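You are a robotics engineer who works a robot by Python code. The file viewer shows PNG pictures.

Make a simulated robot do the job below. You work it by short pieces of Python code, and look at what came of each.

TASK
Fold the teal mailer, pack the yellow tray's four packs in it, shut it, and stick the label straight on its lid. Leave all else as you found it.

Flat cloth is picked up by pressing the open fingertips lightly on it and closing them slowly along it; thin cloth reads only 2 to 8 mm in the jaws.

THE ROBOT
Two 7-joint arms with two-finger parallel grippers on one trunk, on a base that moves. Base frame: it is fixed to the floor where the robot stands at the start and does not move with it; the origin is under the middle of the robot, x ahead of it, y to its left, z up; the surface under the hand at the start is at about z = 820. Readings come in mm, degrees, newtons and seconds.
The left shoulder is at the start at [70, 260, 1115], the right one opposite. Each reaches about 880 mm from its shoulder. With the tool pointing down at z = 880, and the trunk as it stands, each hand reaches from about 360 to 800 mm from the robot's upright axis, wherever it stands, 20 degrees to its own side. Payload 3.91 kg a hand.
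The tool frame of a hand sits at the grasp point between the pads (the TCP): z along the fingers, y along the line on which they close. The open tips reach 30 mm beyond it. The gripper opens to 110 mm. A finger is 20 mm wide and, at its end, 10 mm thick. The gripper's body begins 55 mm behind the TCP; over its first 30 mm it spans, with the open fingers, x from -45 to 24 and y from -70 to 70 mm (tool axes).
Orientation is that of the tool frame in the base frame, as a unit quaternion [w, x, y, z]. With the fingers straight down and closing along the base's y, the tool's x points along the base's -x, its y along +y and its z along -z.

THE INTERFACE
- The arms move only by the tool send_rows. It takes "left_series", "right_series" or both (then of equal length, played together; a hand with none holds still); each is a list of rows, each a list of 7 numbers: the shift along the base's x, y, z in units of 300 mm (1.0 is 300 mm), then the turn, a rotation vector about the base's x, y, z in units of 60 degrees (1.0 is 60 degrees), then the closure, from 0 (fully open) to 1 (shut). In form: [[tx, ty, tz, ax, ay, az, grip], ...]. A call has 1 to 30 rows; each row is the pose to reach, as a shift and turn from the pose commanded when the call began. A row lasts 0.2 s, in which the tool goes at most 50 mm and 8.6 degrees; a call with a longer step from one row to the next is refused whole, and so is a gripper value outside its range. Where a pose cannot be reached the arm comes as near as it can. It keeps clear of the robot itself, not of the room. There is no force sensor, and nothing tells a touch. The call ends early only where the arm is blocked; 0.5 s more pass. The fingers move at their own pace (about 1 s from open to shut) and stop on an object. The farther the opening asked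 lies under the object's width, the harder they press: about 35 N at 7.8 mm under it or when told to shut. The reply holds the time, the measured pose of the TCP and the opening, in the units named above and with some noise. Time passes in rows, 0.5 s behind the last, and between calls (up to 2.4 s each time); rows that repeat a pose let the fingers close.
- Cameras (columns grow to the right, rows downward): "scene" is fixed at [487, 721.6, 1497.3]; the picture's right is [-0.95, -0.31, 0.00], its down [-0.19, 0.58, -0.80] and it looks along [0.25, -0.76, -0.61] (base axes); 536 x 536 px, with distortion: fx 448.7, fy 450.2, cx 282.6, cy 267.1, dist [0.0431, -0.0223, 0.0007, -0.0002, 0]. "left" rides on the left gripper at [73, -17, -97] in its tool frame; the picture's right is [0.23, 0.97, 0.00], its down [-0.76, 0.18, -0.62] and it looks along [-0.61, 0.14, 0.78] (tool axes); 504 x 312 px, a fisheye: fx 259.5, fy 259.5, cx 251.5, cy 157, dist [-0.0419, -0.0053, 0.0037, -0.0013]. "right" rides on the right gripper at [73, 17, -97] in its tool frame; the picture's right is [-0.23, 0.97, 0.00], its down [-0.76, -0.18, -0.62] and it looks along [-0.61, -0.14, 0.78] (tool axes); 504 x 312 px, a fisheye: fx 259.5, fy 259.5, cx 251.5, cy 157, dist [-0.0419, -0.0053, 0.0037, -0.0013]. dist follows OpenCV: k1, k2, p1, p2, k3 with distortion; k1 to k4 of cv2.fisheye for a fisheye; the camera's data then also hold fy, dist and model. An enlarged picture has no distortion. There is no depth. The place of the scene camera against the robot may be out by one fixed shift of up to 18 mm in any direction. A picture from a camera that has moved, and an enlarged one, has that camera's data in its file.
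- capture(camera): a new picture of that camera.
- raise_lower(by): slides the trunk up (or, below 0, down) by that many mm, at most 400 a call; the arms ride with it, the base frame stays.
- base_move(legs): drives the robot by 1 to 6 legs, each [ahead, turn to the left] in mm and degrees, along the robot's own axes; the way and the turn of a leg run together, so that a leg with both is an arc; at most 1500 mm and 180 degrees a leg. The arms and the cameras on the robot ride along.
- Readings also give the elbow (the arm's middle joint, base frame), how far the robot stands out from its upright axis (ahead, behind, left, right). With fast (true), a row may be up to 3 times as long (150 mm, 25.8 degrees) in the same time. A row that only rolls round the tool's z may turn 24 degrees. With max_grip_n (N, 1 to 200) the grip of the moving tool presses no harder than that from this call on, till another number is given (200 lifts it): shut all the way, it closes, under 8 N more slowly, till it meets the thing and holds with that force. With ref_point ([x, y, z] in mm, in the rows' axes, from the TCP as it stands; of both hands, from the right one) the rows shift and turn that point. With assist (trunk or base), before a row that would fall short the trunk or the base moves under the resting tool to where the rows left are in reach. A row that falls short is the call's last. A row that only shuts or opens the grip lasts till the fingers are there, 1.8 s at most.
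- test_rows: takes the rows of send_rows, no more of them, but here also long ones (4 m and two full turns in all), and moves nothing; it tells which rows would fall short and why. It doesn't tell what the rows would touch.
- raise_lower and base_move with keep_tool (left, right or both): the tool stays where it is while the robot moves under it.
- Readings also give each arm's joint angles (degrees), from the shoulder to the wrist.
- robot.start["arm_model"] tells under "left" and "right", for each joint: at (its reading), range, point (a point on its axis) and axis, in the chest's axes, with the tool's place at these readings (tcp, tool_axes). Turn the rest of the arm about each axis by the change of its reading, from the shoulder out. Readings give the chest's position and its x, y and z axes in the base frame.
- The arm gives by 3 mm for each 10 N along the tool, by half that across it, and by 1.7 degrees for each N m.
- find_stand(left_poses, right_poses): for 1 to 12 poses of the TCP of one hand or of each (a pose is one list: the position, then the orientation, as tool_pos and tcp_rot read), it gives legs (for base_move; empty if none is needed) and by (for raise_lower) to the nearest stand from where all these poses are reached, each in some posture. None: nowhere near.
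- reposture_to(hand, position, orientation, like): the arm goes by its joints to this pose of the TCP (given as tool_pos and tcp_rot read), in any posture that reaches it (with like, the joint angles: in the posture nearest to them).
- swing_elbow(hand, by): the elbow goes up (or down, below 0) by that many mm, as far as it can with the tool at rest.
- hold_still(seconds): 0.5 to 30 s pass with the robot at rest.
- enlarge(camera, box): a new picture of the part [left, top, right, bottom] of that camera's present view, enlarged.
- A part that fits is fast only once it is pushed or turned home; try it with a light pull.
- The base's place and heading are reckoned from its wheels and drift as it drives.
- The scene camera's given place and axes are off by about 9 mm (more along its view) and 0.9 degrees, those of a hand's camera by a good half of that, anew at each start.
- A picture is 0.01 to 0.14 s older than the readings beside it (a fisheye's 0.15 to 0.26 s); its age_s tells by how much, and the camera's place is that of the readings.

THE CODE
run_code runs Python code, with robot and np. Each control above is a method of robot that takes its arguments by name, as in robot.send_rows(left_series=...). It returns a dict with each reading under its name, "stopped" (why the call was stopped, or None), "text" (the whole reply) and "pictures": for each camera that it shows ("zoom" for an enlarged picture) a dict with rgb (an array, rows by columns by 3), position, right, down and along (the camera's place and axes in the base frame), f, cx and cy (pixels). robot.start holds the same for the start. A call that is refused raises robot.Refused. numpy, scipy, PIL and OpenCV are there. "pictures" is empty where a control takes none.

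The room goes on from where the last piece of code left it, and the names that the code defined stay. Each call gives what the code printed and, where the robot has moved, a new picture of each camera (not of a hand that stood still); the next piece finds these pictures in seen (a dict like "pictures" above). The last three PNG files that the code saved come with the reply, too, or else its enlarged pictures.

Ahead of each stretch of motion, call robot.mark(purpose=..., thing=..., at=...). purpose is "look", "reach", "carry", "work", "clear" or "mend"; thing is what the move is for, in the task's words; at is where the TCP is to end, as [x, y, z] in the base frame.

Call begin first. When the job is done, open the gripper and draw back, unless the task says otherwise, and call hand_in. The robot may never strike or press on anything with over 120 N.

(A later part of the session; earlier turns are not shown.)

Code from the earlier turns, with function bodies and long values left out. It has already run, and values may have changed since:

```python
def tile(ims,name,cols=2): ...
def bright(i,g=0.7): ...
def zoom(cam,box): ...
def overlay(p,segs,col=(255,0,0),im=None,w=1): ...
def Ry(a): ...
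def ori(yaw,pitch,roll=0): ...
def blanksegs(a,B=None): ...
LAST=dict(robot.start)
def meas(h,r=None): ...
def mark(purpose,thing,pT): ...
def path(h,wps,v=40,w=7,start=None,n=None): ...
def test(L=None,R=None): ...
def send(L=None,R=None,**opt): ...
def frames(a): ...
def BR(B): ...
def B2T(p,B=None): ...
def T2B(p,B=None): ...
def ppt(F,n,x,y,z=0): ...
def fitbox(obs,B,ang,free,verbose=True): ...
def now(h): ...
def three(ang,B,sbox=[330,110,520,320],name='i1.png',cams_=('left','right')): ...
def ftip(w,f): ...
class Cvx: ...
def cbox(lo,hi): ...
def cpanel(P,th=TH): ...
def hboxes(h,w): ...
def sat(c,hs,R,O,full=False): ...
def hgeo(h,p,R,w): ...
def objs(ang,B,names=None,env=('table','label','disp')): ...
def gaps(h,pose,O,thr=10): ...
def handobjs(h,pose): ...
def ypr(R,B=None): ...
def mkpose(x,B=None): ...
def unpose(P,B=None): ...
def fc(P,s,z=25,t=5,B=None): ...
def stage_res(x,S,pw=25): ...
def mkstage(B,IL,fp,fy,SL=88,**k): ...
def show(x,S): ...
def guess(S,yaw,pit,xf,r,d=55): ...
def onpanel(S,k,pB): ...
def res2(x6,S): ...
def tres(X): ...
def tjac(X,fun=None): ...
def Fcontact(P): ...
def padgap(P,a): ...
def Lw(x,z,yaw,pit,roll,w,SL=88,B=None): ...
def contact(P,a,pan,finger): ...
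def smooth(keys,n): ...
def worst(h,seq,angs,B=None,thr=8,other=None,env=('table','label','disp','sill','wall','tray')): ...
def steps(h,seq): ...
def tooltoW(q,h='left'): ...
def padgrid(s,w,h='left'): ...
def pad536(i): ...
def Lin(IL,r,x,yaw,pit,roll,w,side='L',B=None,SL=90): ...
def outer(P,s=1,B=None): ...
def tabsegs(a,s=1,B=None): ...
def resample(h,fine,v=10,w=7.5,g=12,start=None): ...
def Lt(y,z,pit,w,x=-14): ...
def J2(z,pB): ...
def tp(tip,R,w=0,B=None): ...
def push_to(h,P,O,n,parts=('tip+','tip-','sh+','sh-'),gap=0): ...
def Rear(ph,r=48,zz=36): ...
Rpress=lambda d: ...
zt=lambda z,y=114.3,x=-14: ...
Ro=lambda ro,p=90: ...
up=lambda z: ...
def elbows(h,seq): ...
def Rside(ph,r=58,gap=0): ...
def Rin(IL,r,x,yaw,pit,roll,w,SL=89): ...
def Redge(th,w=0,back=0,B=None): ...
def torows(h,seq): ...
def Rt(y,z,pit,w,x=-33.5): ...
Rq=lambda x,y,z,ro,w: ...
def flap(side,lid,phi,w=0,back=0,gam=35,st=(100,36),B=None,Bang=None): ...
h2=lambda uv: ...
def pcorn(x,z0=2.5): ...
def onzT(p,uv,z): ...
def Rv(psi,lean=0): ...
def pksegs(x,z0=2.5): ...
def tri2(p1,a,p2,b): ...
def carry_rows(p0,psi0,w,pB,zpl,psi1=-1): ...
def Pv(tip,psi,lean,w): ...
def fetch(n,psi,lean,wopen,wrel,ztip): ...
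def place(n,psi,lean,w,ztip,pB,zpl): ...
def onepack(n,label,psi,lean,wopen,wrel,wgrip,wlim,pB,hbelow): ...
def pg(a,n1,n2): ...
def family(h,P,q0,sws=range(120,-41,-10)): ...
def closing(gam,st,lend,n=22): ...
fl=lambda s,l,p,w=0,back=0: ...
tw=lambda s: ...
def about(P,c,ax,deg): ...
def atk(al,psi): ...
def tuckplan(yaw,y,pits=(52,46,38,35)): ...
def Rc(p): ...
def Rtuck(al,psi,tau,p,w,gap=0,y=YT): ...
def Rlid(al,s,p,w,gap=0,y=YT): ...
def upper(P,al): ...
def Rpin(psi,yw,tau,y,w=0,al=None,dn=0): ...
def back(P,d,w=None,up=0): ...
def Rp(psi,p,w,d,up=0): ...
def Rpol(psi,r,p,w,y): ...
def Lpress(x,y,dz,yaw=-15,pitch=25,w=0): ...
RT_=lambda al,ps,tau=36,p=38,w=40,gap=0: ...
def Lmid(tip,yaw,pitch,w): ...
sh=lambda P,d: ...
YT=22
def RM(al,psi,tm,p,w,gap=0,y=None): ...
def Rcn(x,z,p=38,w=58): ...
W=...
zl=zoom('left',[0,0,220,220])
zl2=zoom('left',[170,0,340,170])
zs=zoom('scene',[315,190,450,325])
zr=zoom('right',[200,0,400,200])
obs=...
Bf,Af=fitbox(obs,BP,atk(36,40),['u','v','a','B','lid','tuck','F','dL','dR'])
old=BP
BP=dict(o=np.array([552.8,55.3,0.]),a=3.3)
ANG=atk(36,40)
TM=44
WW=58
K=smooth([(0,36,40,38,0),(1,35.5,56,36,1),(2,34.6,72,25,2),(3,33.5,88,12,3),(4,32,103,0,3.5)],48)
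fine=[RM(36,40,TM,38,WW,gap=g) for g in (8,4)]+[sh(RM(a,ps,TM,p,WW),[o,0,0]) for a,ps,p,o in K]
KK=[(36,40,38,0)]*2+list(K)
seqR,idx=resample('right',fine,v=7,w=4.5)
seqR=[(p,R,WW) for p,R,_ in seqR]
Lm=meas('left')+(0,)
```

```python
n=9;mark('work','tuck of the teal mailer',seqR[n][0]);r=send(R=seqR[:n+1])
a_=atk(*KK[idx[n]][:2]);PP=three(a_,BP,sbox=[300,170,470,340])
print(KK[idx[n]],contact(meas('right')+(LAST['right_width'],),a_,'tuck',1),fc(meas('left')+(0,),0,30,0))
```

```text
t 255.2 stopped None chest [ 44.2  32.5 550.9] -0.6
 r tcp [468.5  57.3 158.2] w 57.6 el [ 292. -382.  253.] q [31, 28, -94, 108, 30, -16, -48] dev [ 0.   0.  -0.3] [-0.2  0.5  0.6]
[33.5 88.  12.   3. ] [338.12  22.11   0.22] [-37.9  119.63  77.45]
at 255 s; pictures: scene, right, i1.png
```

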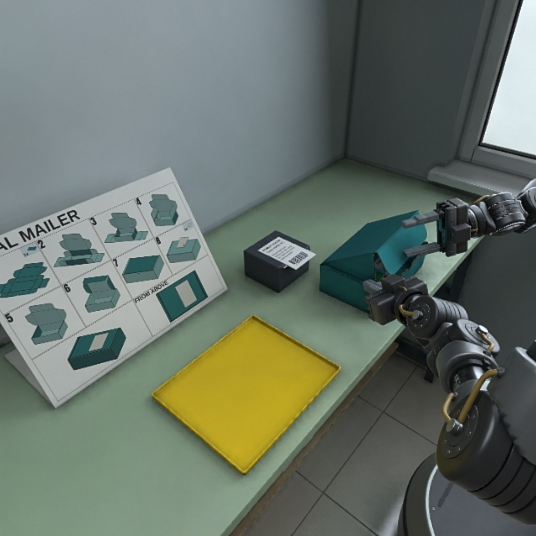

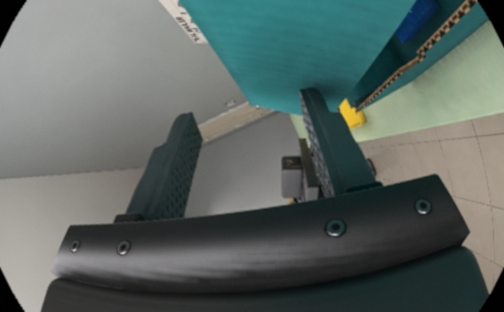

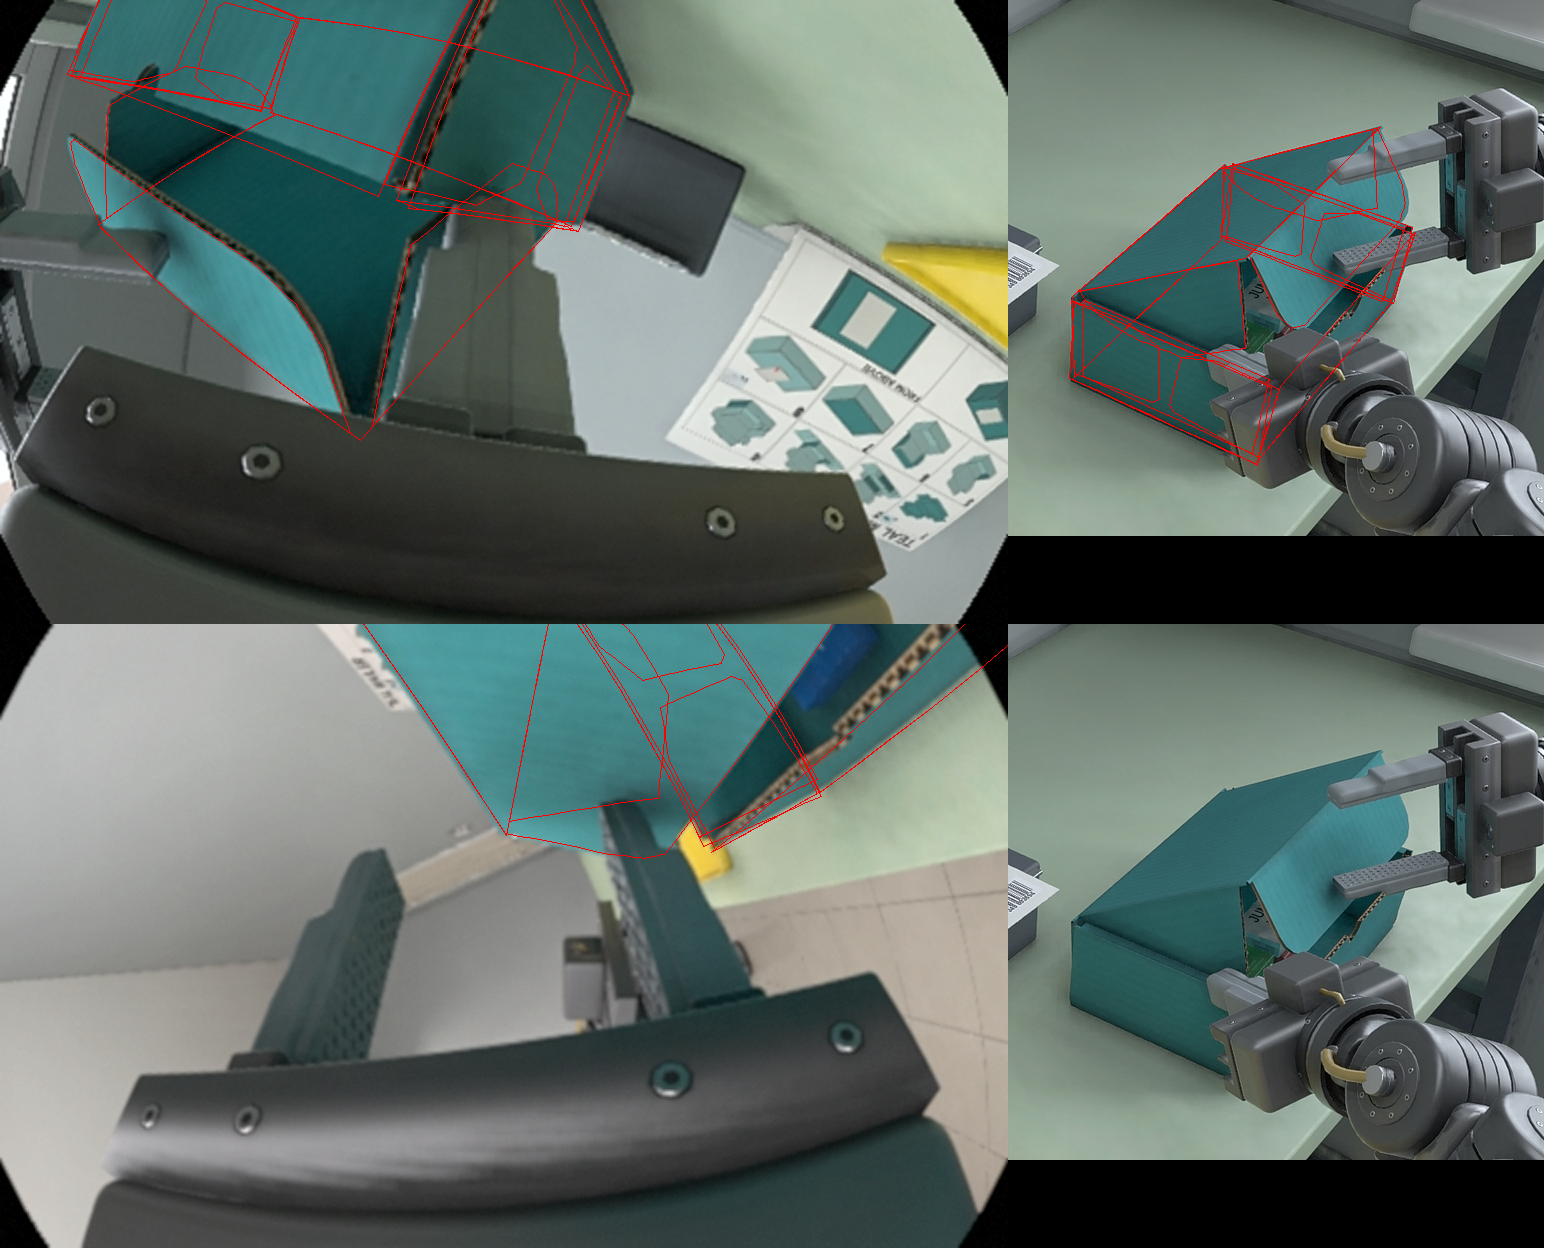

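```python
K=smooth([(0,33.5,88,12,3),(1,32.5,97,4,3),(2,30.5,101,0,3),(3,27.5,101,-3,3)],30)
fine=[sh(RM(a,ps,TM,p,WW),[o,0,0]) for a,ps,p,o in K];seqR,idx=resample('right',fine,v=6,w=4.5)
worst('right',[sh(P,[-3,0,0]) for P in seqR],[atk(*K[i][:2]) for i in idx],other=[Lm],thr=16);print(len(seqR),test(R=seqR))
mark('work','tuck of the teal mailer',seqR[-1][0]);r=send(R=seqR)
a_=atk(27.5,101);PP=three(a_,BP,sbox=[300,170,470,340])
print(contact(meas('right')+(LAST['right_width'],),a_,'tuck',1),ppt(frames(a_),'tuck',357,0,0))
```

```text
right 5 rows {'tip+:tuck': (-1.6, 1), 'sh+:tuck': (9.8, 0), 'sh+:F': (13.8, 4)}
5 every row is in reach
t 256.5 stopped None chest [ 44.2  32.3 550.9] -0.6
 r tcp [463.4  57.9 131.6] w 57.6 el [ 267. -360.  229.] q [26, 25, -95, 95, 39, 2, -60] dev [-0.9  0.9  0.9] [-0.5  0.3  0.3]
[338.12  22.84   0.54] [-66.34   0.    77.96]
at 257 s; pictures: scene, right, i1.png
```

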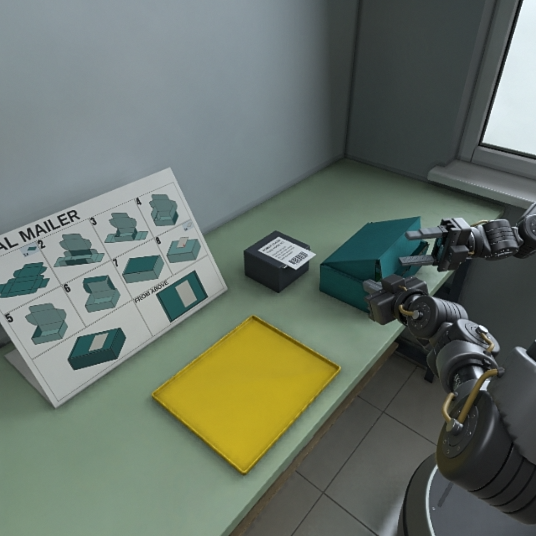

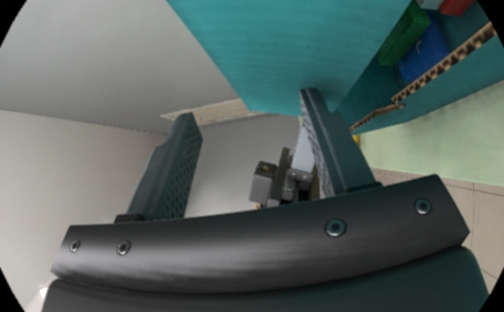

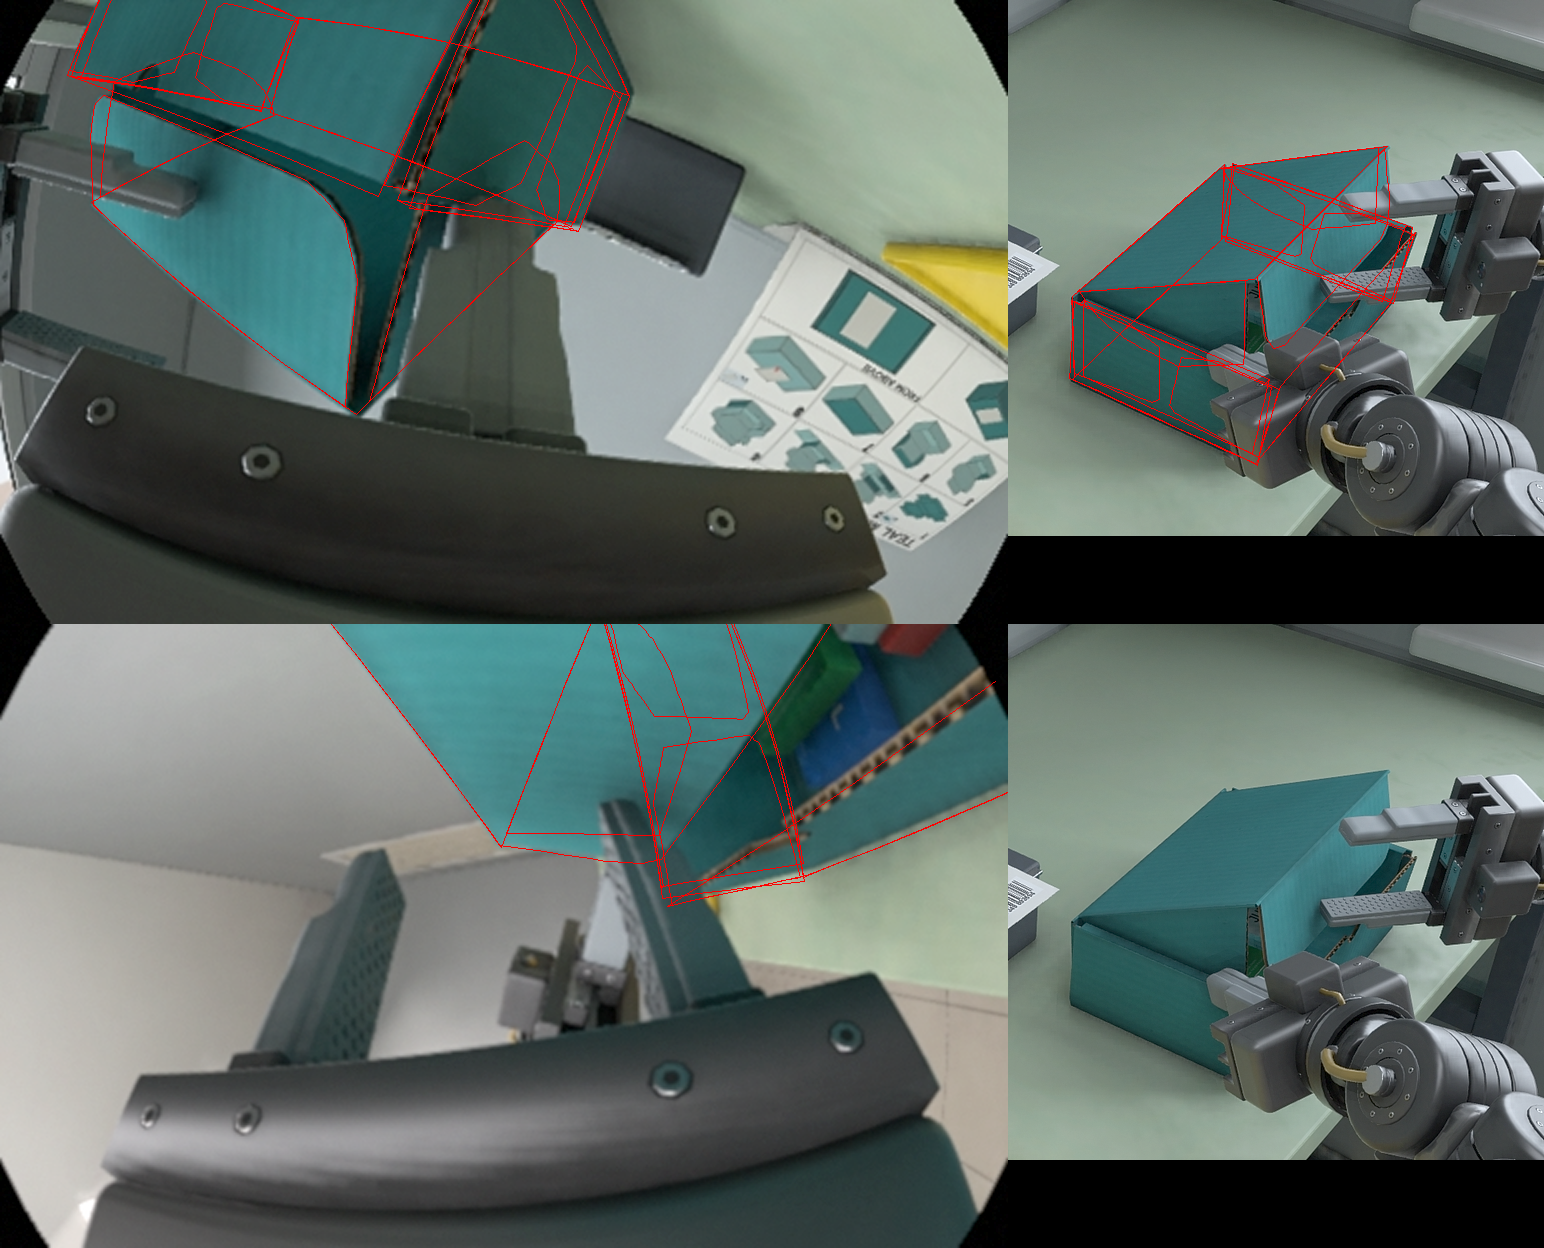

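```python
RL_=lambda al,s,p,w,gap=0:Rlid(al,s,p,w,gap=gap,y=YT)
def Rout(x,z,p,w): R=Rc(p);return B2T([x,YT,z],BP)-R@[9.5,w/2+9.5,29],R,w
K=smooth([(0,27.5,101,-3,3),(1,24,99,-3,2.5),(2,21.5,96,-1,2),(3,20,92,2,1.5)],24)
fine=[sh(RM(a,ps,TM,p,WW),[o,0,0]) for a,ps,p,o in K];seq1,idx=resample('right',fine,v=5,w=4.5)
for P,i in zip(seq1,idx): print(np.round(K[i],1),T2B(P[0]+P[1]@[9.5,29+9.5,29],BP).round(1),ppt(frames(atk(*K[i][:2])),'tuck',357,0,0).round(1),gaps('right',sh(P,[-1,0,1]),objs(atk(*K[i][:2]),BP),8))
W=[Rout(-80,79,8,58),Rout(-90,82,28,64),RL_(20,130,52,64,gap=7),RL_(20,130,56,64,gap=1)]
seq2=path('right',W,v=10,w=7,start=seq1[-1]);seq2=[(p,R,58 if w<61 else 64) for p,R,w in seq2]
for P in seq2: print(T2B(P[0]+P[1]@[9.5,P[2]/2+9.5,29],BP).round(1),T2B(P[0]+P[1]@[9.5,-P[2]/2,29],BP).round(1),gaps('right',P,objs(atk(20,89),BP),8))
seq3=[RL_(a,130,p,64) for a,p in [(17,57),(13,58),(9,59),(5,60),(2,60),(-0.5,60)]]
for P,a in zip(seq3,(17,13,9,5,2,-.5)):
    O=objs(atk(a,86),BP);O.update(handobjs('left',Lm));print(a,P[0].round(),gaps('right',P,O,12))
print(test(R=seq1+seq2+seq3));print(elbows('right',seq1+seq2+seq3).round()[::4])
```

```text
[ 25.6 100.1  -3.    2.8] [-61.2  22.   89.4] [-67.4   0.   73.3] {'tip+:tuck': -3.1}
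[24.  99.  -3.   2.5] [-62.9  22.   85.3] [-68.6   0.   69.4] {'sh+:F': 6.6, 'tip+:tuck': -2.9}
[22.  96.8 -1.6  2.1] [-65.4  22.   80.5] [-70.8   0.   64.8] {'sh+:F': 2.3, 'tip+:tuck': -2.5, 'cam:spR': 6.9}
[20.  92.   2.   1.5] [-70.2  22.   76.4] [-75.7   0.   60.9] {'tip+:F': 4.8, 'sh+:F': 2.4, 'cam:F': 6.4, 'tip+:tuck': -1.8, 'cam:SR': 5.2}
[-80.5  22.   79.2] [-70.3  22.  146. ] {'tip+:F': 6.2, 'tip+:tuck': 5.1}
[-84.2  22.   81.8] [-66.2  22.  146.9] {}
[-87.9  21.9  81.3] [-60.   22.1 149.3] {}
[-90.4  22.   81.9] [-54.7  22.  146.2] {}
[-91.2  22.   81.4] [-48.3  21.8 141.1] {}
[-91.3  21.9  80.7] [-41.6  21.7 134.9] {}
[-93.1  21.8  80. ] [-37.4  21.7 128. ] {}
[-100.1   21.8   78.3] [-39.1  21.8 119.4] {'tip-:lid': 0.9}
17 [469.  57. 117.] {'tip+:F': 11.9, 'tip-:lid': -0.2, 'sh-:lid': 9.3, 'tip-:tuck': 11.2, 'sh-:tuck': 11.2}
13 [467.  57. 109.] {'tip-:lid': -0.2, 'sh-:lid': 10.2, 'tip-:tuck': 12.0}
9 [465.  57. 101.] {'tip-:lid': -0.3, 'sh-:lid': 11.0, 'cam:SR': 11.0}
5 [464.  57.  92.] {'cam:F': 10.1, 'tip-:lid': -0.4, 'sh-:lid': 11.7, 'cam:eFR': 10.7, 'cam:SR': 6.7, 'cam:spR': 8.4}
2 [463.  57.  86.] {'cam:F': 6.4, 'tip-:lid': -0.4, 'cam:eFR': 7.0, 'cam:SR': 3.7, 'cam:spR': 8.3, 'cam:IR': 10.7}
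-0.5 [463.  57.  80.] {'cam:F': 3.1, 'tip-:lid': -0.4, 'cam:eFR': 3.8, 'cam:SR': 4.0, 'cam:spR': 8.7, 'cam:IR': 11.0}
every row is in reach
[[ 265. -357.  227.   25.   25.  -95.   94.   40.    3.  -60.    0.]
 [ 265. -369.  233.   26.   27.  -94.  100.   35.   -7.  -54.    0.]
 [ 310. -387.  268.   35.   30.  -91.  109.   14.  -27.  -22.    0.]
 [ 352. -383.  299.   43.   29.  -89.  107.  -11.  -27.   11.    0.]
 [ 345. -377.  289.   41.   28.  -90.  102.  -10.  -24.   11.    0.]]
at 257 s; pictures: scene
```

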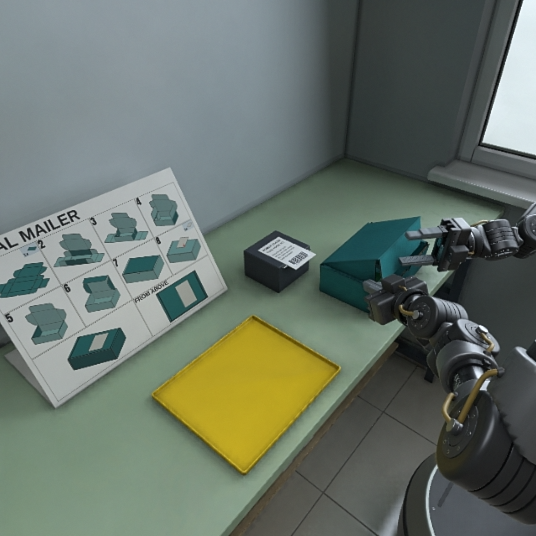

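```python
def Rout(x,z,p,w,y): R=Rc(p);return B2T([x,y,z],BP)-R@[9.5,w/2+9.5,29],R,w
YT=8
W=[Rout(-80,79,7,58,21),Rout(-91,82,28,64,15),RL_(20.5,130,52,64,gap=7),RL_(20.5,130,57,64,gap=1)]
seq2=path('right',W,v=10,w=7,start=seq1[-1]);seq2=[(p,R,58 if w<61 else 64) for p,R,w in seq2]
worst('right',seq2,atk(20,89),thr=10)
print(gaps('right',RL_(-1,130,61,64),objs(atk(-1,84),BP),14))
mark('work','tuck of the teal mailer',seq2[-1][0]);r=send(R=seq1+seq2)
a_=atk(20,89);PP=three(a_,BP,sbox=[300,170,470,340])
print(upper(meas('right')+(LAST['right_width'],),20))
```

```text
right 8 rows {'tip+:F': (6.5, 0), 'tip+:tuck': (5.6, 0), 'tip-:lid': (2.0, 7)}
{'cam:F': 13.3, 'tip-:lid': -0.4, 'sh-:lid': 12.6, 'tip-:tuck': 13.6, 'cam:eFR': 13.9, 'cam:SR': 10.7}
t 259.5 stopped None chest [ 44.7  32.4 550.9] -0.6
 r tcp [472.2  43.9 126.3] w 63.7 el [ 357. -395.  310.] q [46, 31, -90, 108, -12, -26, 13] dev [-1.2  0.6  1. ] [0.  0.3 0.3]
(np.float64(131.5), np.float64(2.4))
at 259 s; pictures: scene, right, i1.png
```

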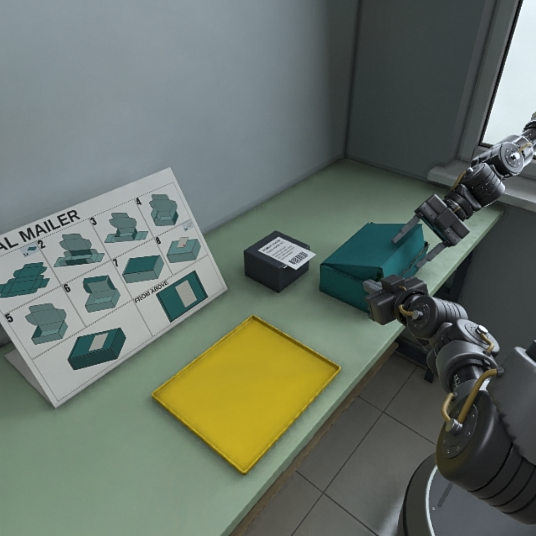

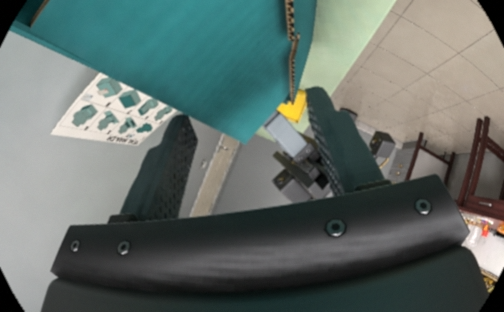

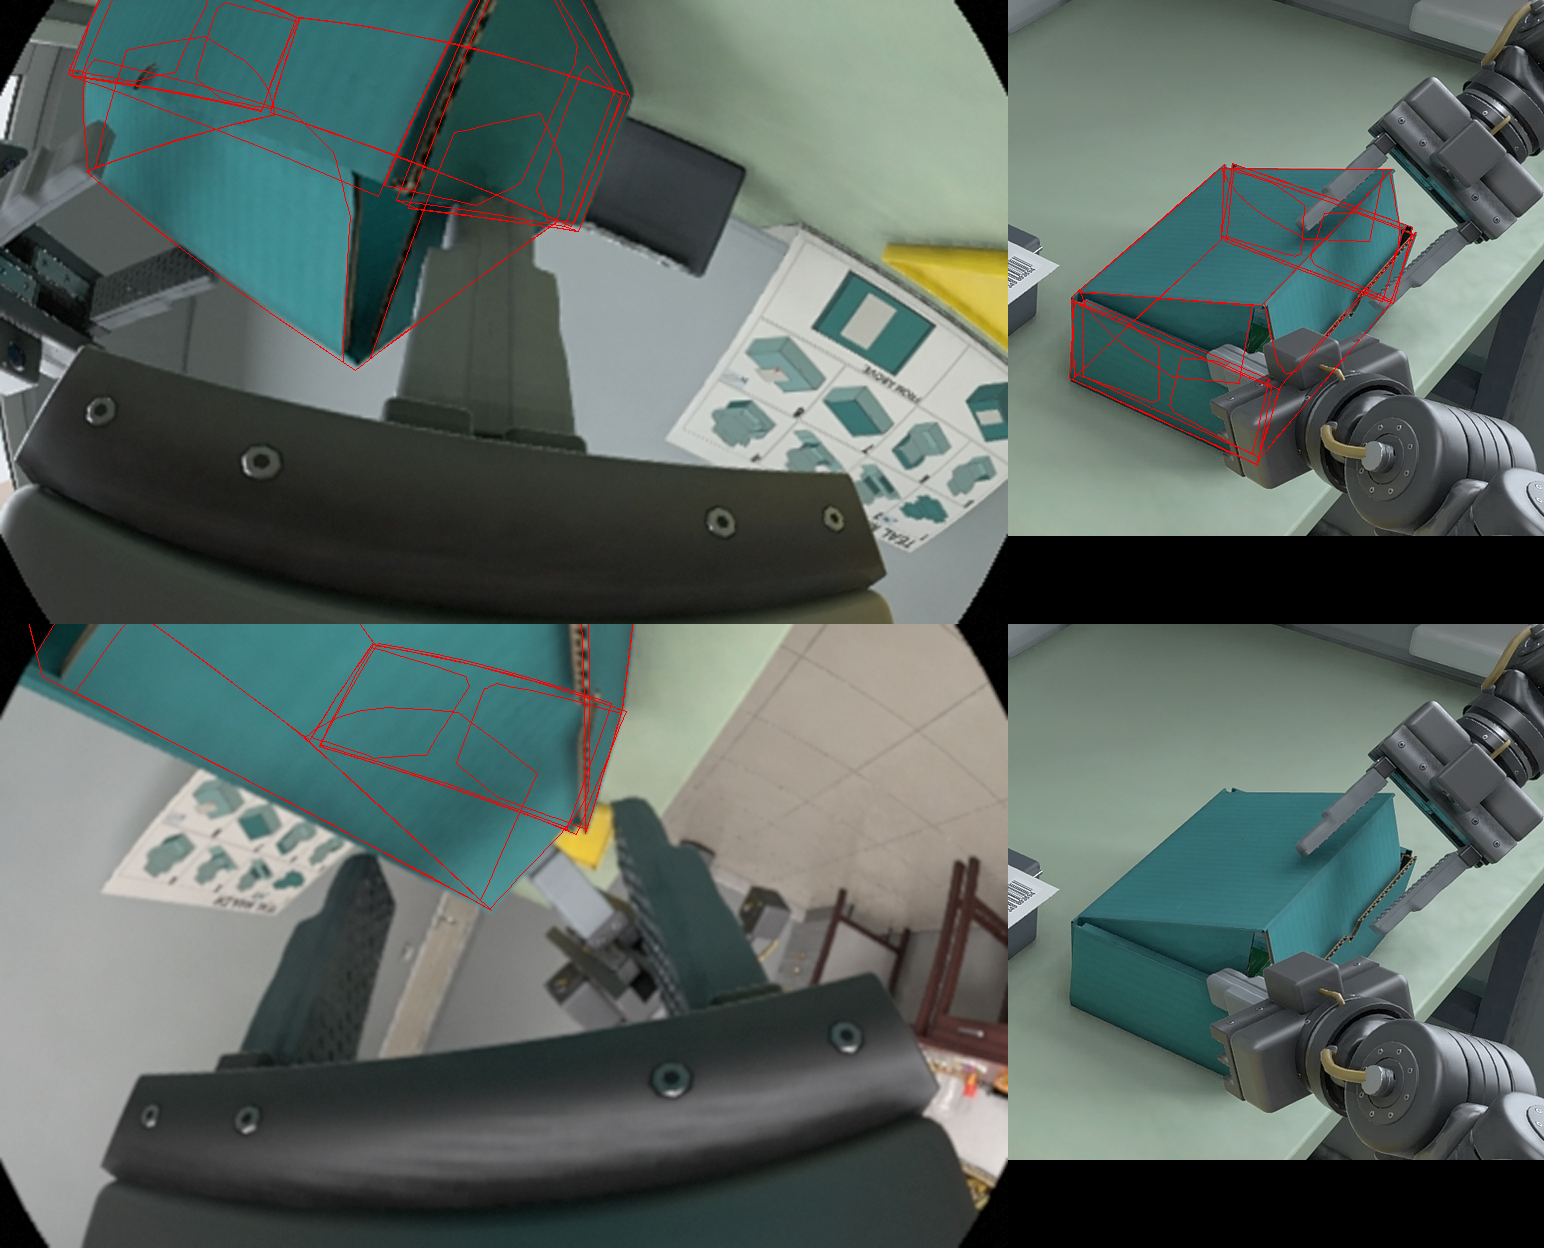

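```python
seq3=[sh(RL_(a,130,p,64),[dx,0,dz]) for a,p,dx,dz in [(18,57.5,0,0),(15,58,0,0),(12,59,0,-.5),(9,60,-.5,-1),(6,60.5,-1.5,-1),(3.5,61,-3,-1),(1.5,61,-4.5,-1.5),(0,61,-6,-2),(-.5,61,-7,-2)]]
steps('right',seq3);print(test(R=seq3))
mark('work','lid of the teal mailer',seq3[-1][0]);r=send(R=seq3)
a_=dict(ANG,B=88,lid=92,tuck=88);PP=three(a_,BP,sbox=[300,180,470,350])
Rm=meas('right')+(LAST['right_width'],);print(T2B(Rm[0]+Rm[1]@[9.5,-Rm[2]/2,29],BP))
```

```text
max step 6.7 1.0
every row is in reach
t 261.6 stopped None chest [ 44.4  32.4 550.7] -0.6
 r tcp [455.8  43.2  78.4] w 63.7 el [ 339. -389.  292.] q [42, 29, -93, 103, -9, -22, 12] dev [-0.9  0.7 -0.3] [-0.2 -0.   0.4]
[-56.99   8.99  70.61]
at 262 s; pictures: scene, right, i1.png
```

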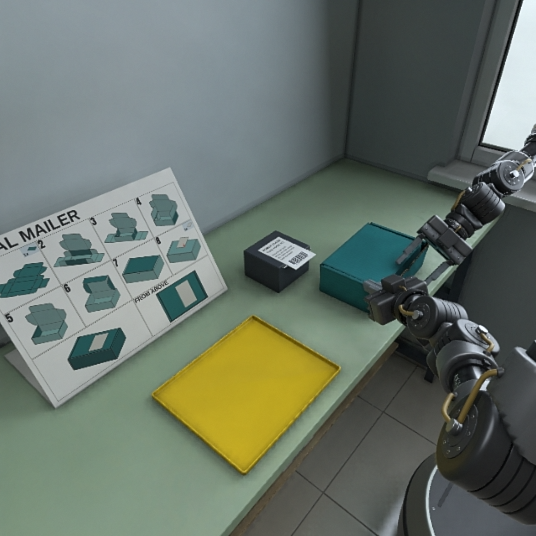

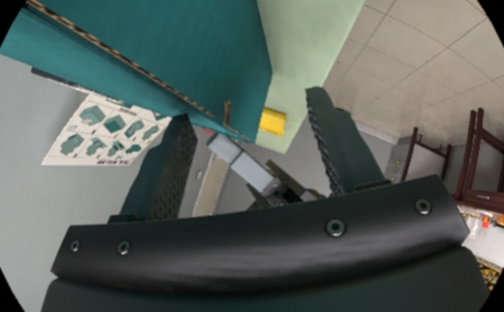

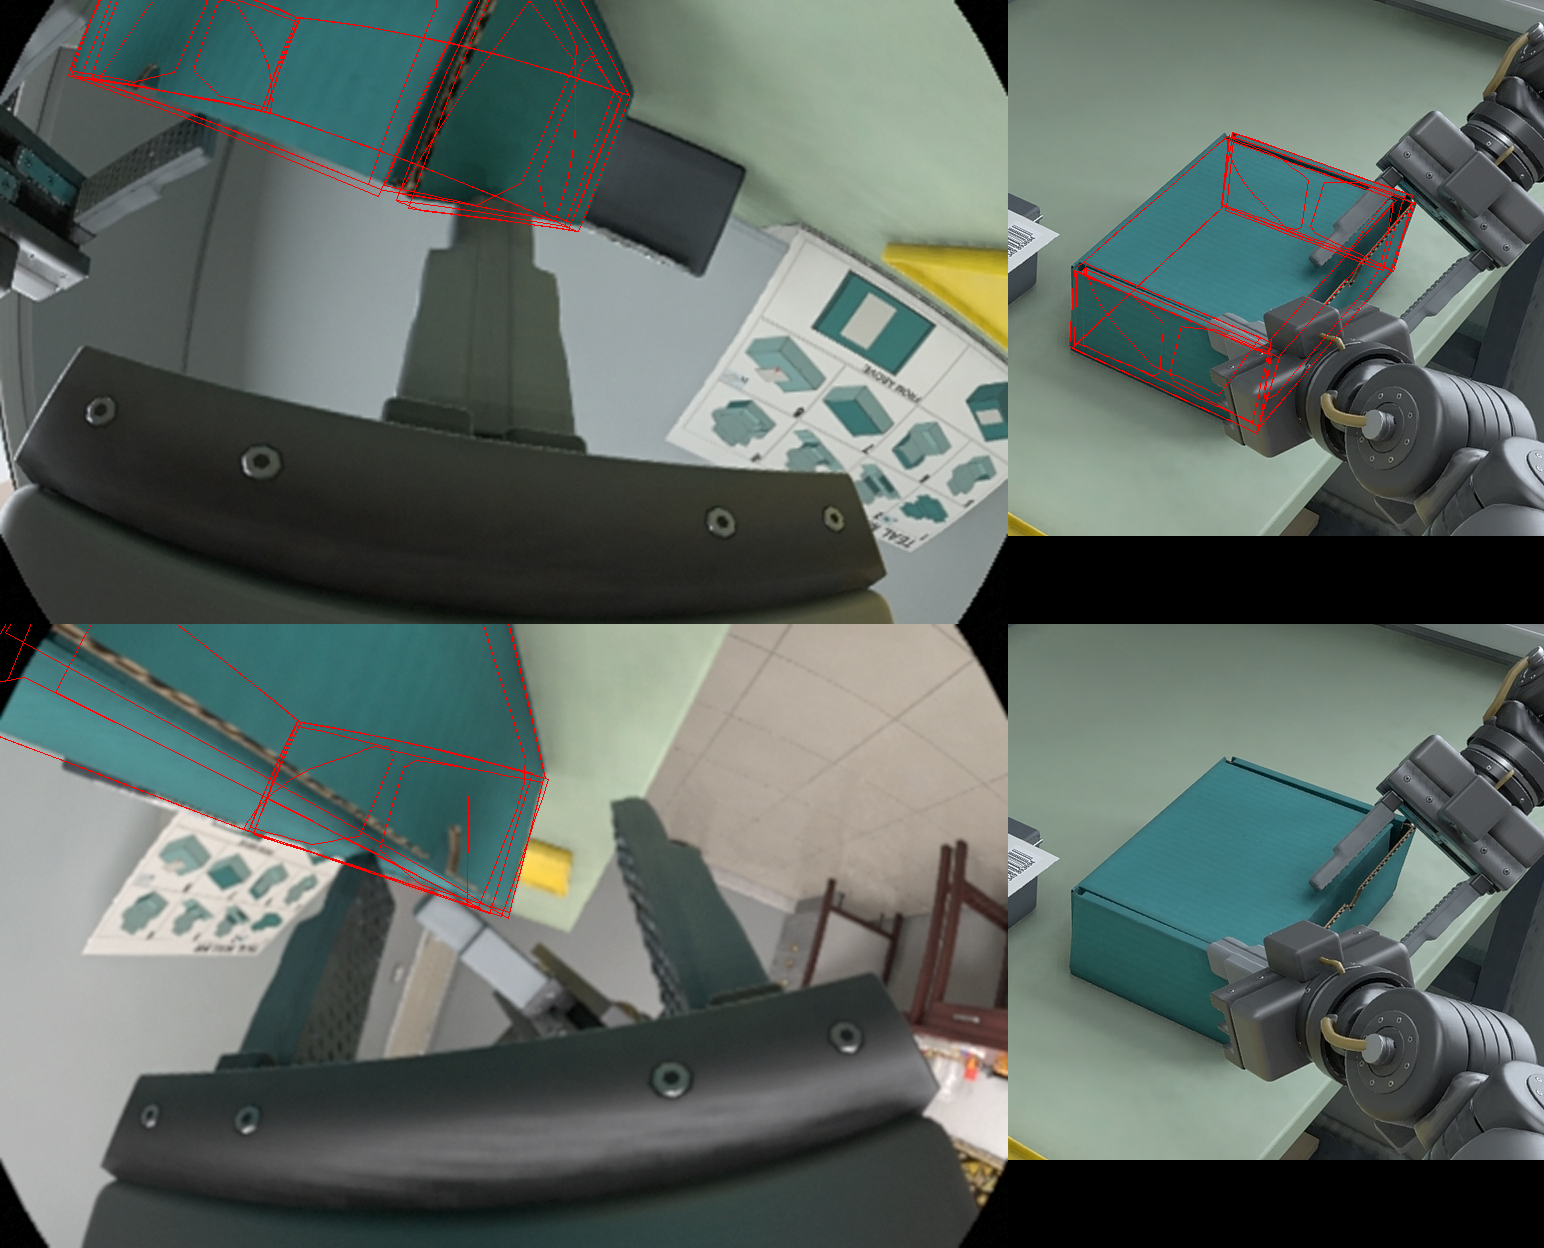

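```python
z1=zoom('scene',[312,250,362,300]);z2=zoom('scene',[355,210,405,260]);z3=zoom('scene',[385,225,445,285]);z4=zoom('right',[130,50,290,210])
tile([bright(z['rgb'],.7) for z in (z1,z2,z3,z4)],'i1.png',2)
```

```text
at 262 s; pictures: i1.png
```

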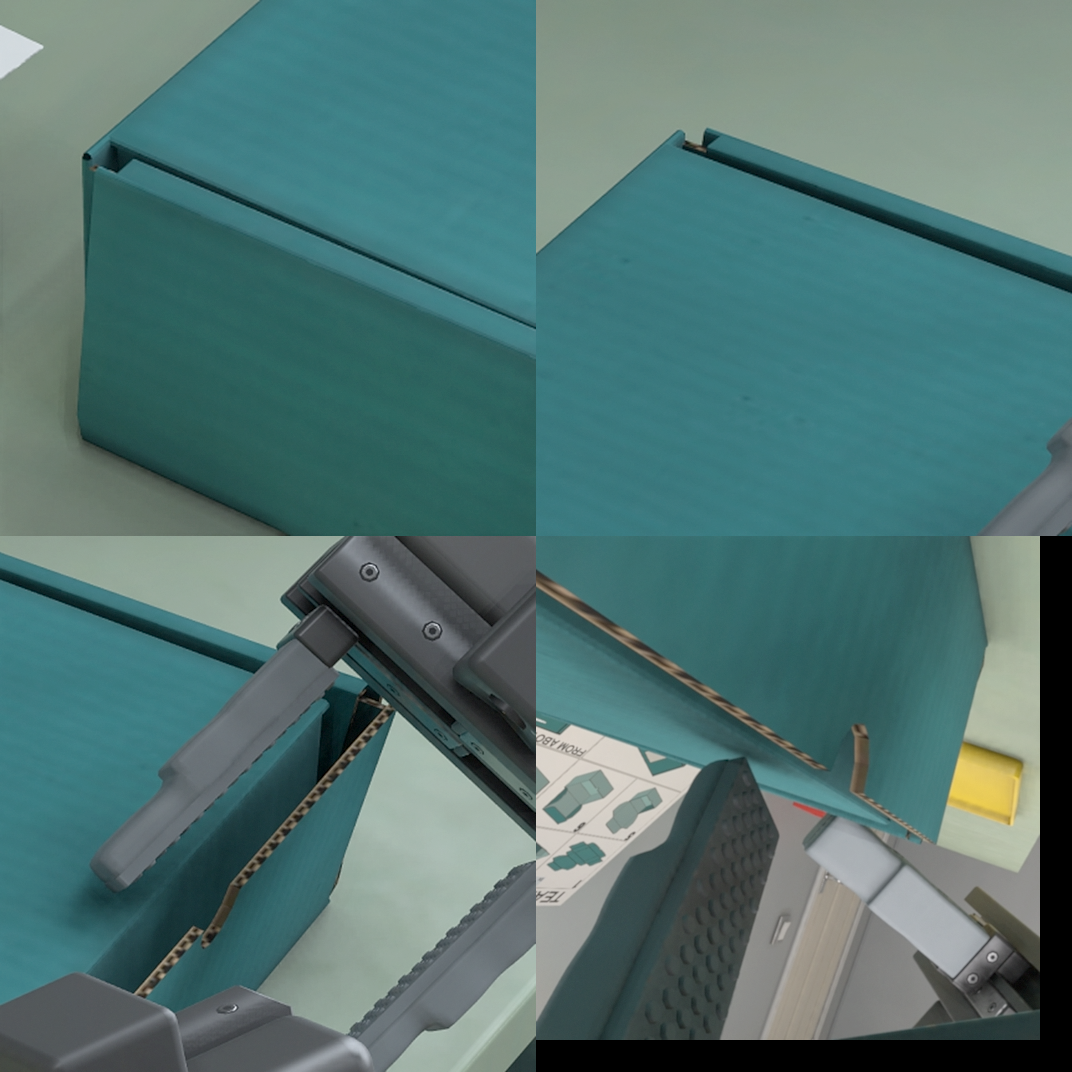

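```python
SH=dict(ANG,B=84.4,lid=95.6,tuck=83,F=85);ANG=dict(SH)
def Rg(tip,p,yw,w=0): R=BR(BP)@Ry(p)@ori(yw,0,-90);return B2T(tip,BP)-30*R[:,2],R,w
YS=52
O=objs(SH,BP)
Rh=Rg([100,YS,55],85,25);Rh=push_to('right',Rh,O['B'],-BR(BP)[:,0]);print('R hook',fc(Rh,0,30,0),gaps('right',Rh,O,25))
Lf=Lmid([-100,YS+3,58],-15,24,0);Lf=push_to('left',Lf,O['F'],BR(BP)[:,0]);print('L push',fc(Lf,0,30,0),gaps('left',Lf,O,25))
Rn=now('right')[0];Ln=now('left')[0]
WR=[(Rn[0]+[-2,0,16],Rn[1],64),Rg([-62,10,104],68,42,30),Rg([20,32,104],80,30,0),sh(Rh,[6,0,36]),sh(Rh,[9,0,14]),sh(Rh,[6,0,0])]
WR=[w+(v,) for w,v in zip(WR,(10,22,38,38,18,10))]
WL=[sh(Ln,[0,0,14]),Lmid([-50,119,94],-21,26,0),Lmid([-88,100,92],-18,25,0),sh(Lf,[-13,12,10]),sh(Lf,[-6,0,0])]
WL=[w+(v,) for w,v in zip(WL,(8,10,16,16,8))]
seqR=path('right',WR);seqL=path('left',WL);n=max(len(seqR),len(seqL));print(len(seqR),len(seqL))
seqR=path('right',WR,n=n);seqL=path('left',WL,n=n)
worst('right',seqR[1:],SH,other=seqL[1:],thr=14);worst('left',seqL[2:],SH,thr=10)
print(test(L=seqL,R=seqR));print(elbows('right',seqR).round()[::4]);print(elbows('left',seqL).round()[::4]);print([round(P[2]) for P in seqR])
```

```text
R hook [100.97  52.    55.  ] {'tip+:B': 6.0, 'sh+:B': 0.0, 'tip-:B': 16.0, 'sh-:B': 16.0, 'tip+:lid': 7.3, 'sh+:lid': 1.3, 'tip-:lid': 17.3, 'sh-:lid': 17.3}
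L push [-88.77  55.    58.  ] {'tip+:F': 0.0, 'sh+:F': 17.6, 'tip-:F': 2.6, 'sh-:F': 21.4, 'tip+:lid': 17.7, 'tip-:lid': 20.3, 'tip+:tuck': 15.4, 'tip-:tuck': 18.0}
12 12
right 11 rows {'tip+:F': (12.2, 1), 'sh+:B': (6.0, 10), 'sh+:lid': (7.3, 10), 'tip+:B': (12.0, 10), 'tip+:lid': (13.3, 10)}
left 10 rows {'tip-:lid': (7.7, 0), 'tip+:SL': (7.7, 0), 'tip-:SL': (7.7, 0), 'tip+:spL': (6.3, 0), 'tip-:spL': (6.3, 0), 'tip+:IL': (8.0, 0), 'tip-:IL': (8.0, 0), 'tip-:dL': (9.1, 0), 'tip+:F': (6.0, 9), 'tip-:F': (8.6, 9)}
every row is in reach
[[ 345. -391.  298.   43.   30.  -93.  105.   -9.  -24.   13.    0.]
 [ 424. -342.  363.   59.   22.  -89.  100.  -39.  -25.   45.    0.]
 [ 467. -158.  428.   71.   -6.  -94.   41.  -54.    4.   40.    0.]]
[[164. 508. 242.   7.  39. -67. 110.  30. -23.  36.   0.]
 [134. 466. 213.   1.  31. -66. 117.  47. -35.  11.   0.]
 [ 93. 399. 187.  -5.  21. -68. 112.  57. -27.   1.   0.]]
[64, 63, 46, 27, 12, 1, 0, 0, 0, 0, 0, 0]
at 262 s; pictures: scene
```

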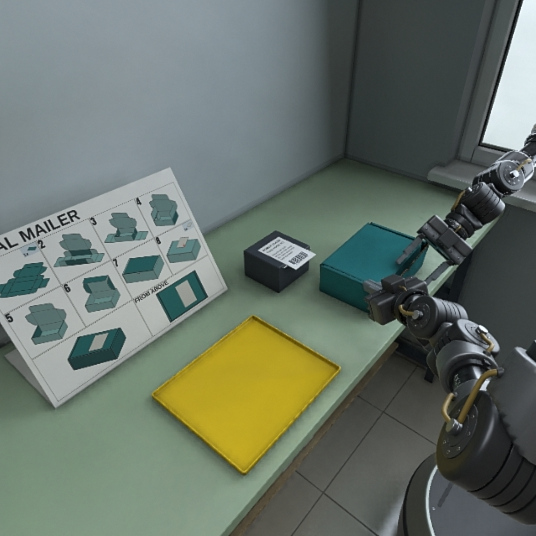

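```python
Rh=Rg([100,YS,59],70,24);Rh=push_to('right',Rh,O['B'],-BR(BP)[:,0]);print('R hook',fc(Rh,0,30,0),gaps('right',Rh,O,30))
WR=[(Rn[0]+[-2,0,16],Rn[1],64),Rg([-62,10,104],64,42,30),Rg([20,32,104],68,30,0),sh(Rh,[2,0,36]),sh(Rh,[7,0,16]),sh(Rh,[6,0,0])]
WR=[w+(v,) for w,v in zip(WR,(10,22,34,34,16,10))]
seqR=path('right',WR);n=len(seqR);seqL=path('left',WL,n=n)
worst('right',seqR[1:],SH,other=seqL[1:],thr=14);worst('left',seqL[2:],SH,thr=10)
print(n,test(L=seqL,R=seqR));print(elbows('right',seqR).round()[::4])
mark('mend','front and back walls of the teal mailer',seqR[-1][0]);r=send(L=seqL,R=seqR)
PP=three(SH,BP,sbox=[300,180,470,350])
print(gaps('right',meas('right')+(0,),O,14),gaps('left',meas('left')+(0,),O,14))
```

```text
R hook [105.19  52.    59.  ] {'tip+:B': 6.0, 'sh+:B': 0.0, 'tip-:B': 16.0, 'sh-:B': 16.0, 'tip+:lid': 6.8, 'sh+:lid': 0.8, 'tip-:lid': 16.8, 'sh-:lid': 16.8, 'rail:lid': 26.6, 'tip+:label': 27.1, 'tip-:label': 25.1, 'tip-:disp': 28.6}
right 11 rows {'tip+:F': (12.7, 1), 'sh+:B': (5.6, 10), 'sh+:lid': (6.5, 10), 'tip+:B': (11.6, 10), 'tip+:lid': (12.5, 10)}
left 10 rows {'tip-:lid': (7.7, 0), 'tip+:SL': (7.7, 0), 'tip-:SL': (7.7, 0), 'tip+:spL': (6.3, 0), 'tip-:spL': (6.3, 0), 'tip+:IL': (8.0, 0), 'tip-:IL': (8.0, 0), 'tip-:dL': (9.1, 0), 'tip+:F': (6.0, 9), 'tip-:F': (8.6, 9)}
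12 every row is in reach
[[ 346. -391.  298.   43.   30.  -93.  105.   -9.  -24.   13.    0.]
 [ 417. -343.  352.   57.   22.  -90.  102.  -33.  -32.   38.    0.]
 [ 462. -215.  399.   66.    3.  -89.   64.  -46.  -19.   40.    0.]]
t 265.0 stopped None chest [ 46.8  33.4 550. ] -0.6
 l tcp [429.7 112.8  69.6] w 0.0 el [101. 382. 179.] q [-5, 18, -68, 107, 57, -26, 2] dev [ 1.5  2.5 -0.6] [ 0.3  0.5 -0. ]
 r tcp [651.8 101.1  83.9] w 0.2 el [ 453. -199.  377.] q [63, 0, -90, 56, -42, -16, 34] dev [-0.3  0.2 -0.9] [0.2 0.7 0.3]
{'tip+:B': 10.9, 'sh+:B': 4.9, 'tip+:lid': 11.8, 'sh+:lid': 5.8} {'tip+:F': 4.4, 'tip-:F': 7.0}
at 265 s; pictures: scene, right, left, i1.png
```

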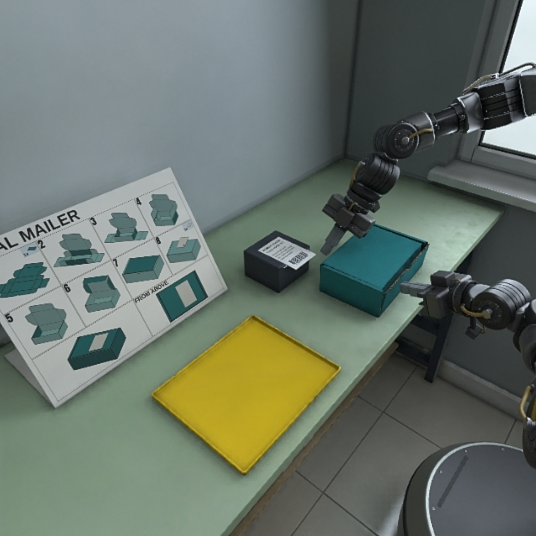

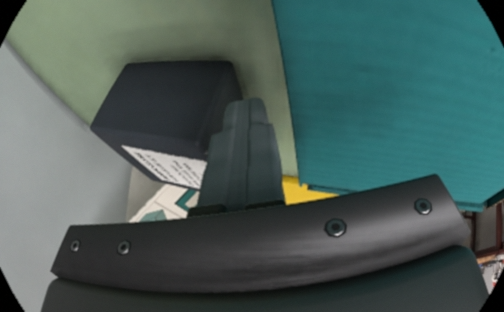

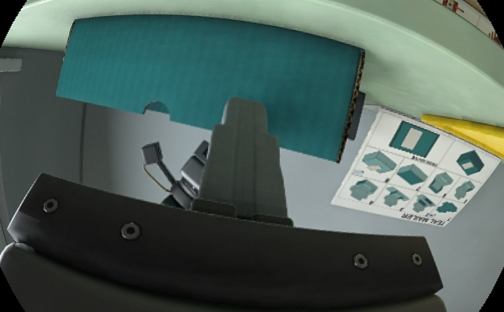

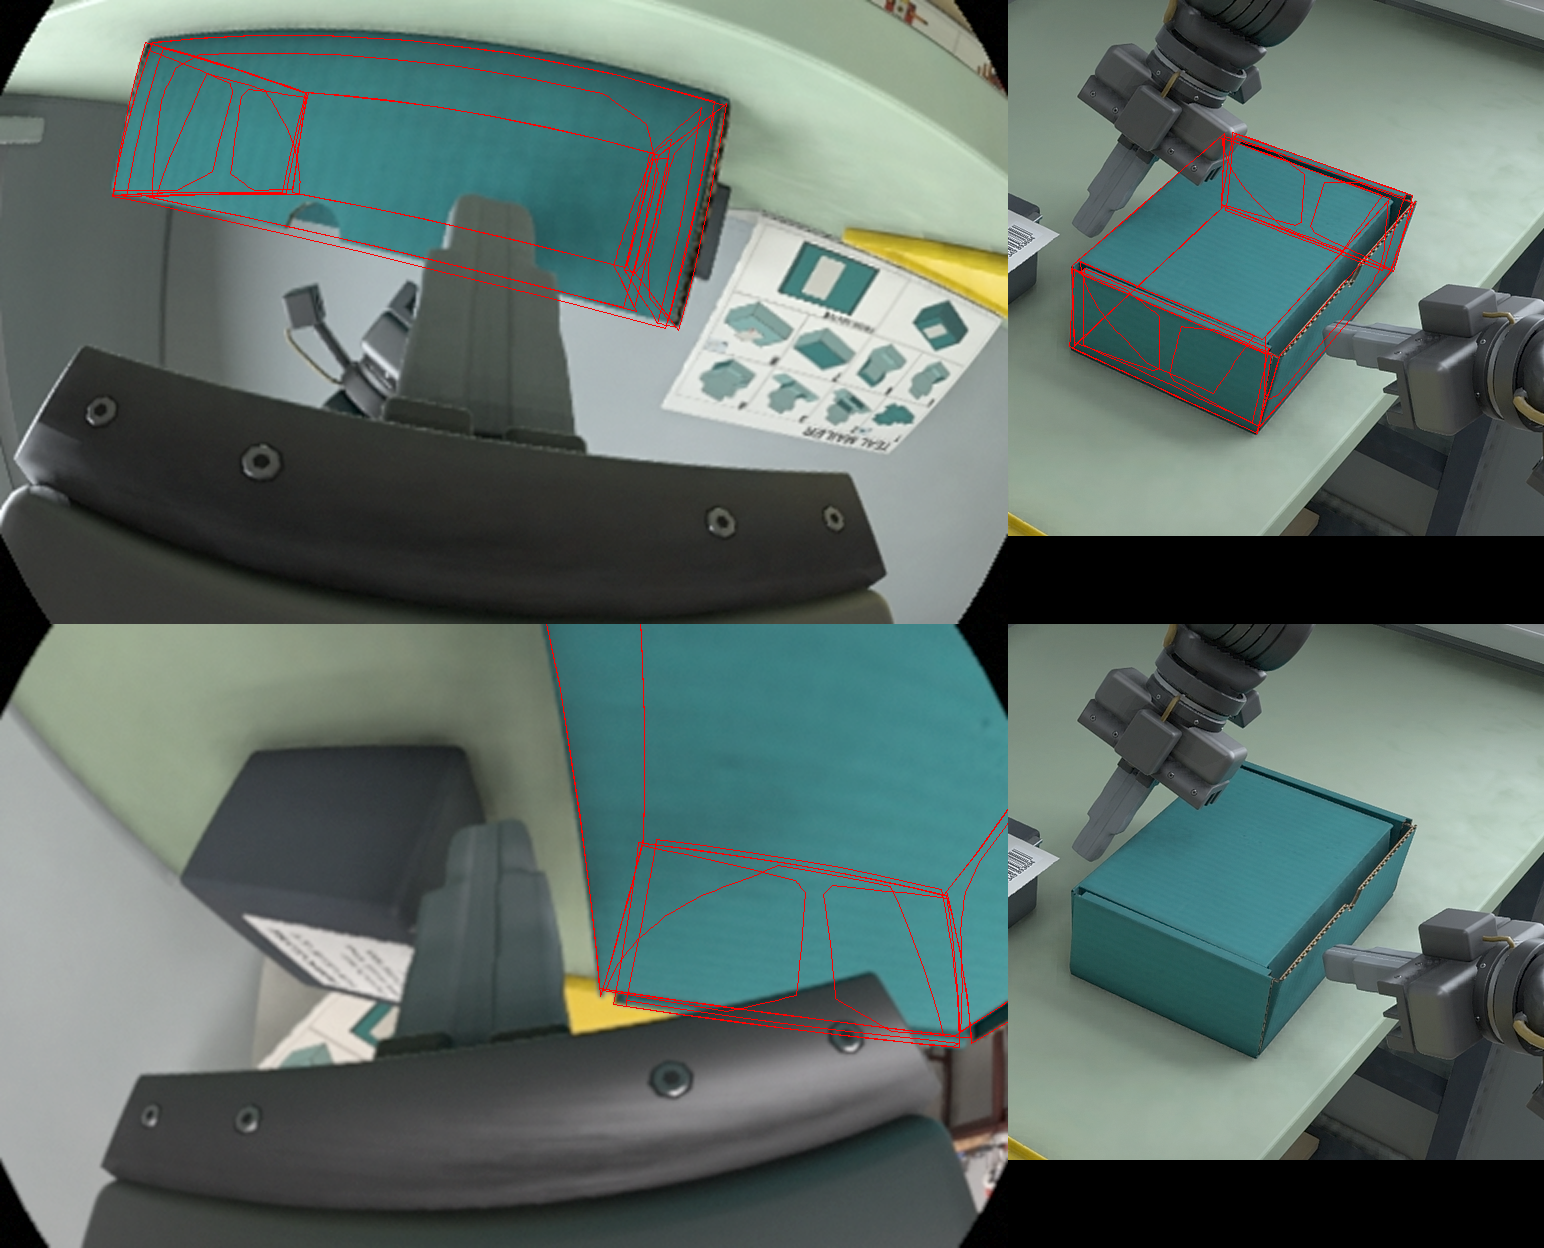

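```python
Rn=now('right')[0];Ln=now('left')[0]
fs=(.25,.45,.65,.85,1)
seqR=[sh(Rn,[-17*f,0,0]) for f in fs];seqL=[sh(Ln,[16*f,0,0]) for f in fs]
mark('mend','front and back walls of the teal mailer',seqR[-1][0]);r=send(L=seqL,R=seqR)
SQ=dict(SH,B=90,lid=90,tuck=90,F=90)
z1=zoom('scene',[312,250,362,300]);z2=zoom('scene',[360,268,410,318]);z3=zoom('scene',[390,220,445,275]);z4=zoom('scene',[312,205,442,335])
tile([bright(z['rgb'],.7) for z in (z1,z2,z3)]+[overlay(z4,blanksegs(SQ,BP),im=bright(z4['rgb']))],'i1.png',2)
```

```text
t 266.3 stopped None chest [ 46.5  33.4 550. ] -0.6
 l tcp [442.8 113.   70.7] w 0.0 el [114. 378. 178.] q [-3, 18, -67, 106, 55, -27, 3] dev [-1.4  1.8  0.5] [ 0.3  0.5 -0. ]
 r tcp [636.7  98.8  86.1] w 0.2 el [ 451. -214.  374.] q [62, 2, -90, 62, -42, -20, 36] dev [ 1.5 -1.1  1.3] [ 0.1  0.3 -0.2]
at 266 s; pictures: scene, right, left, i1.png
```

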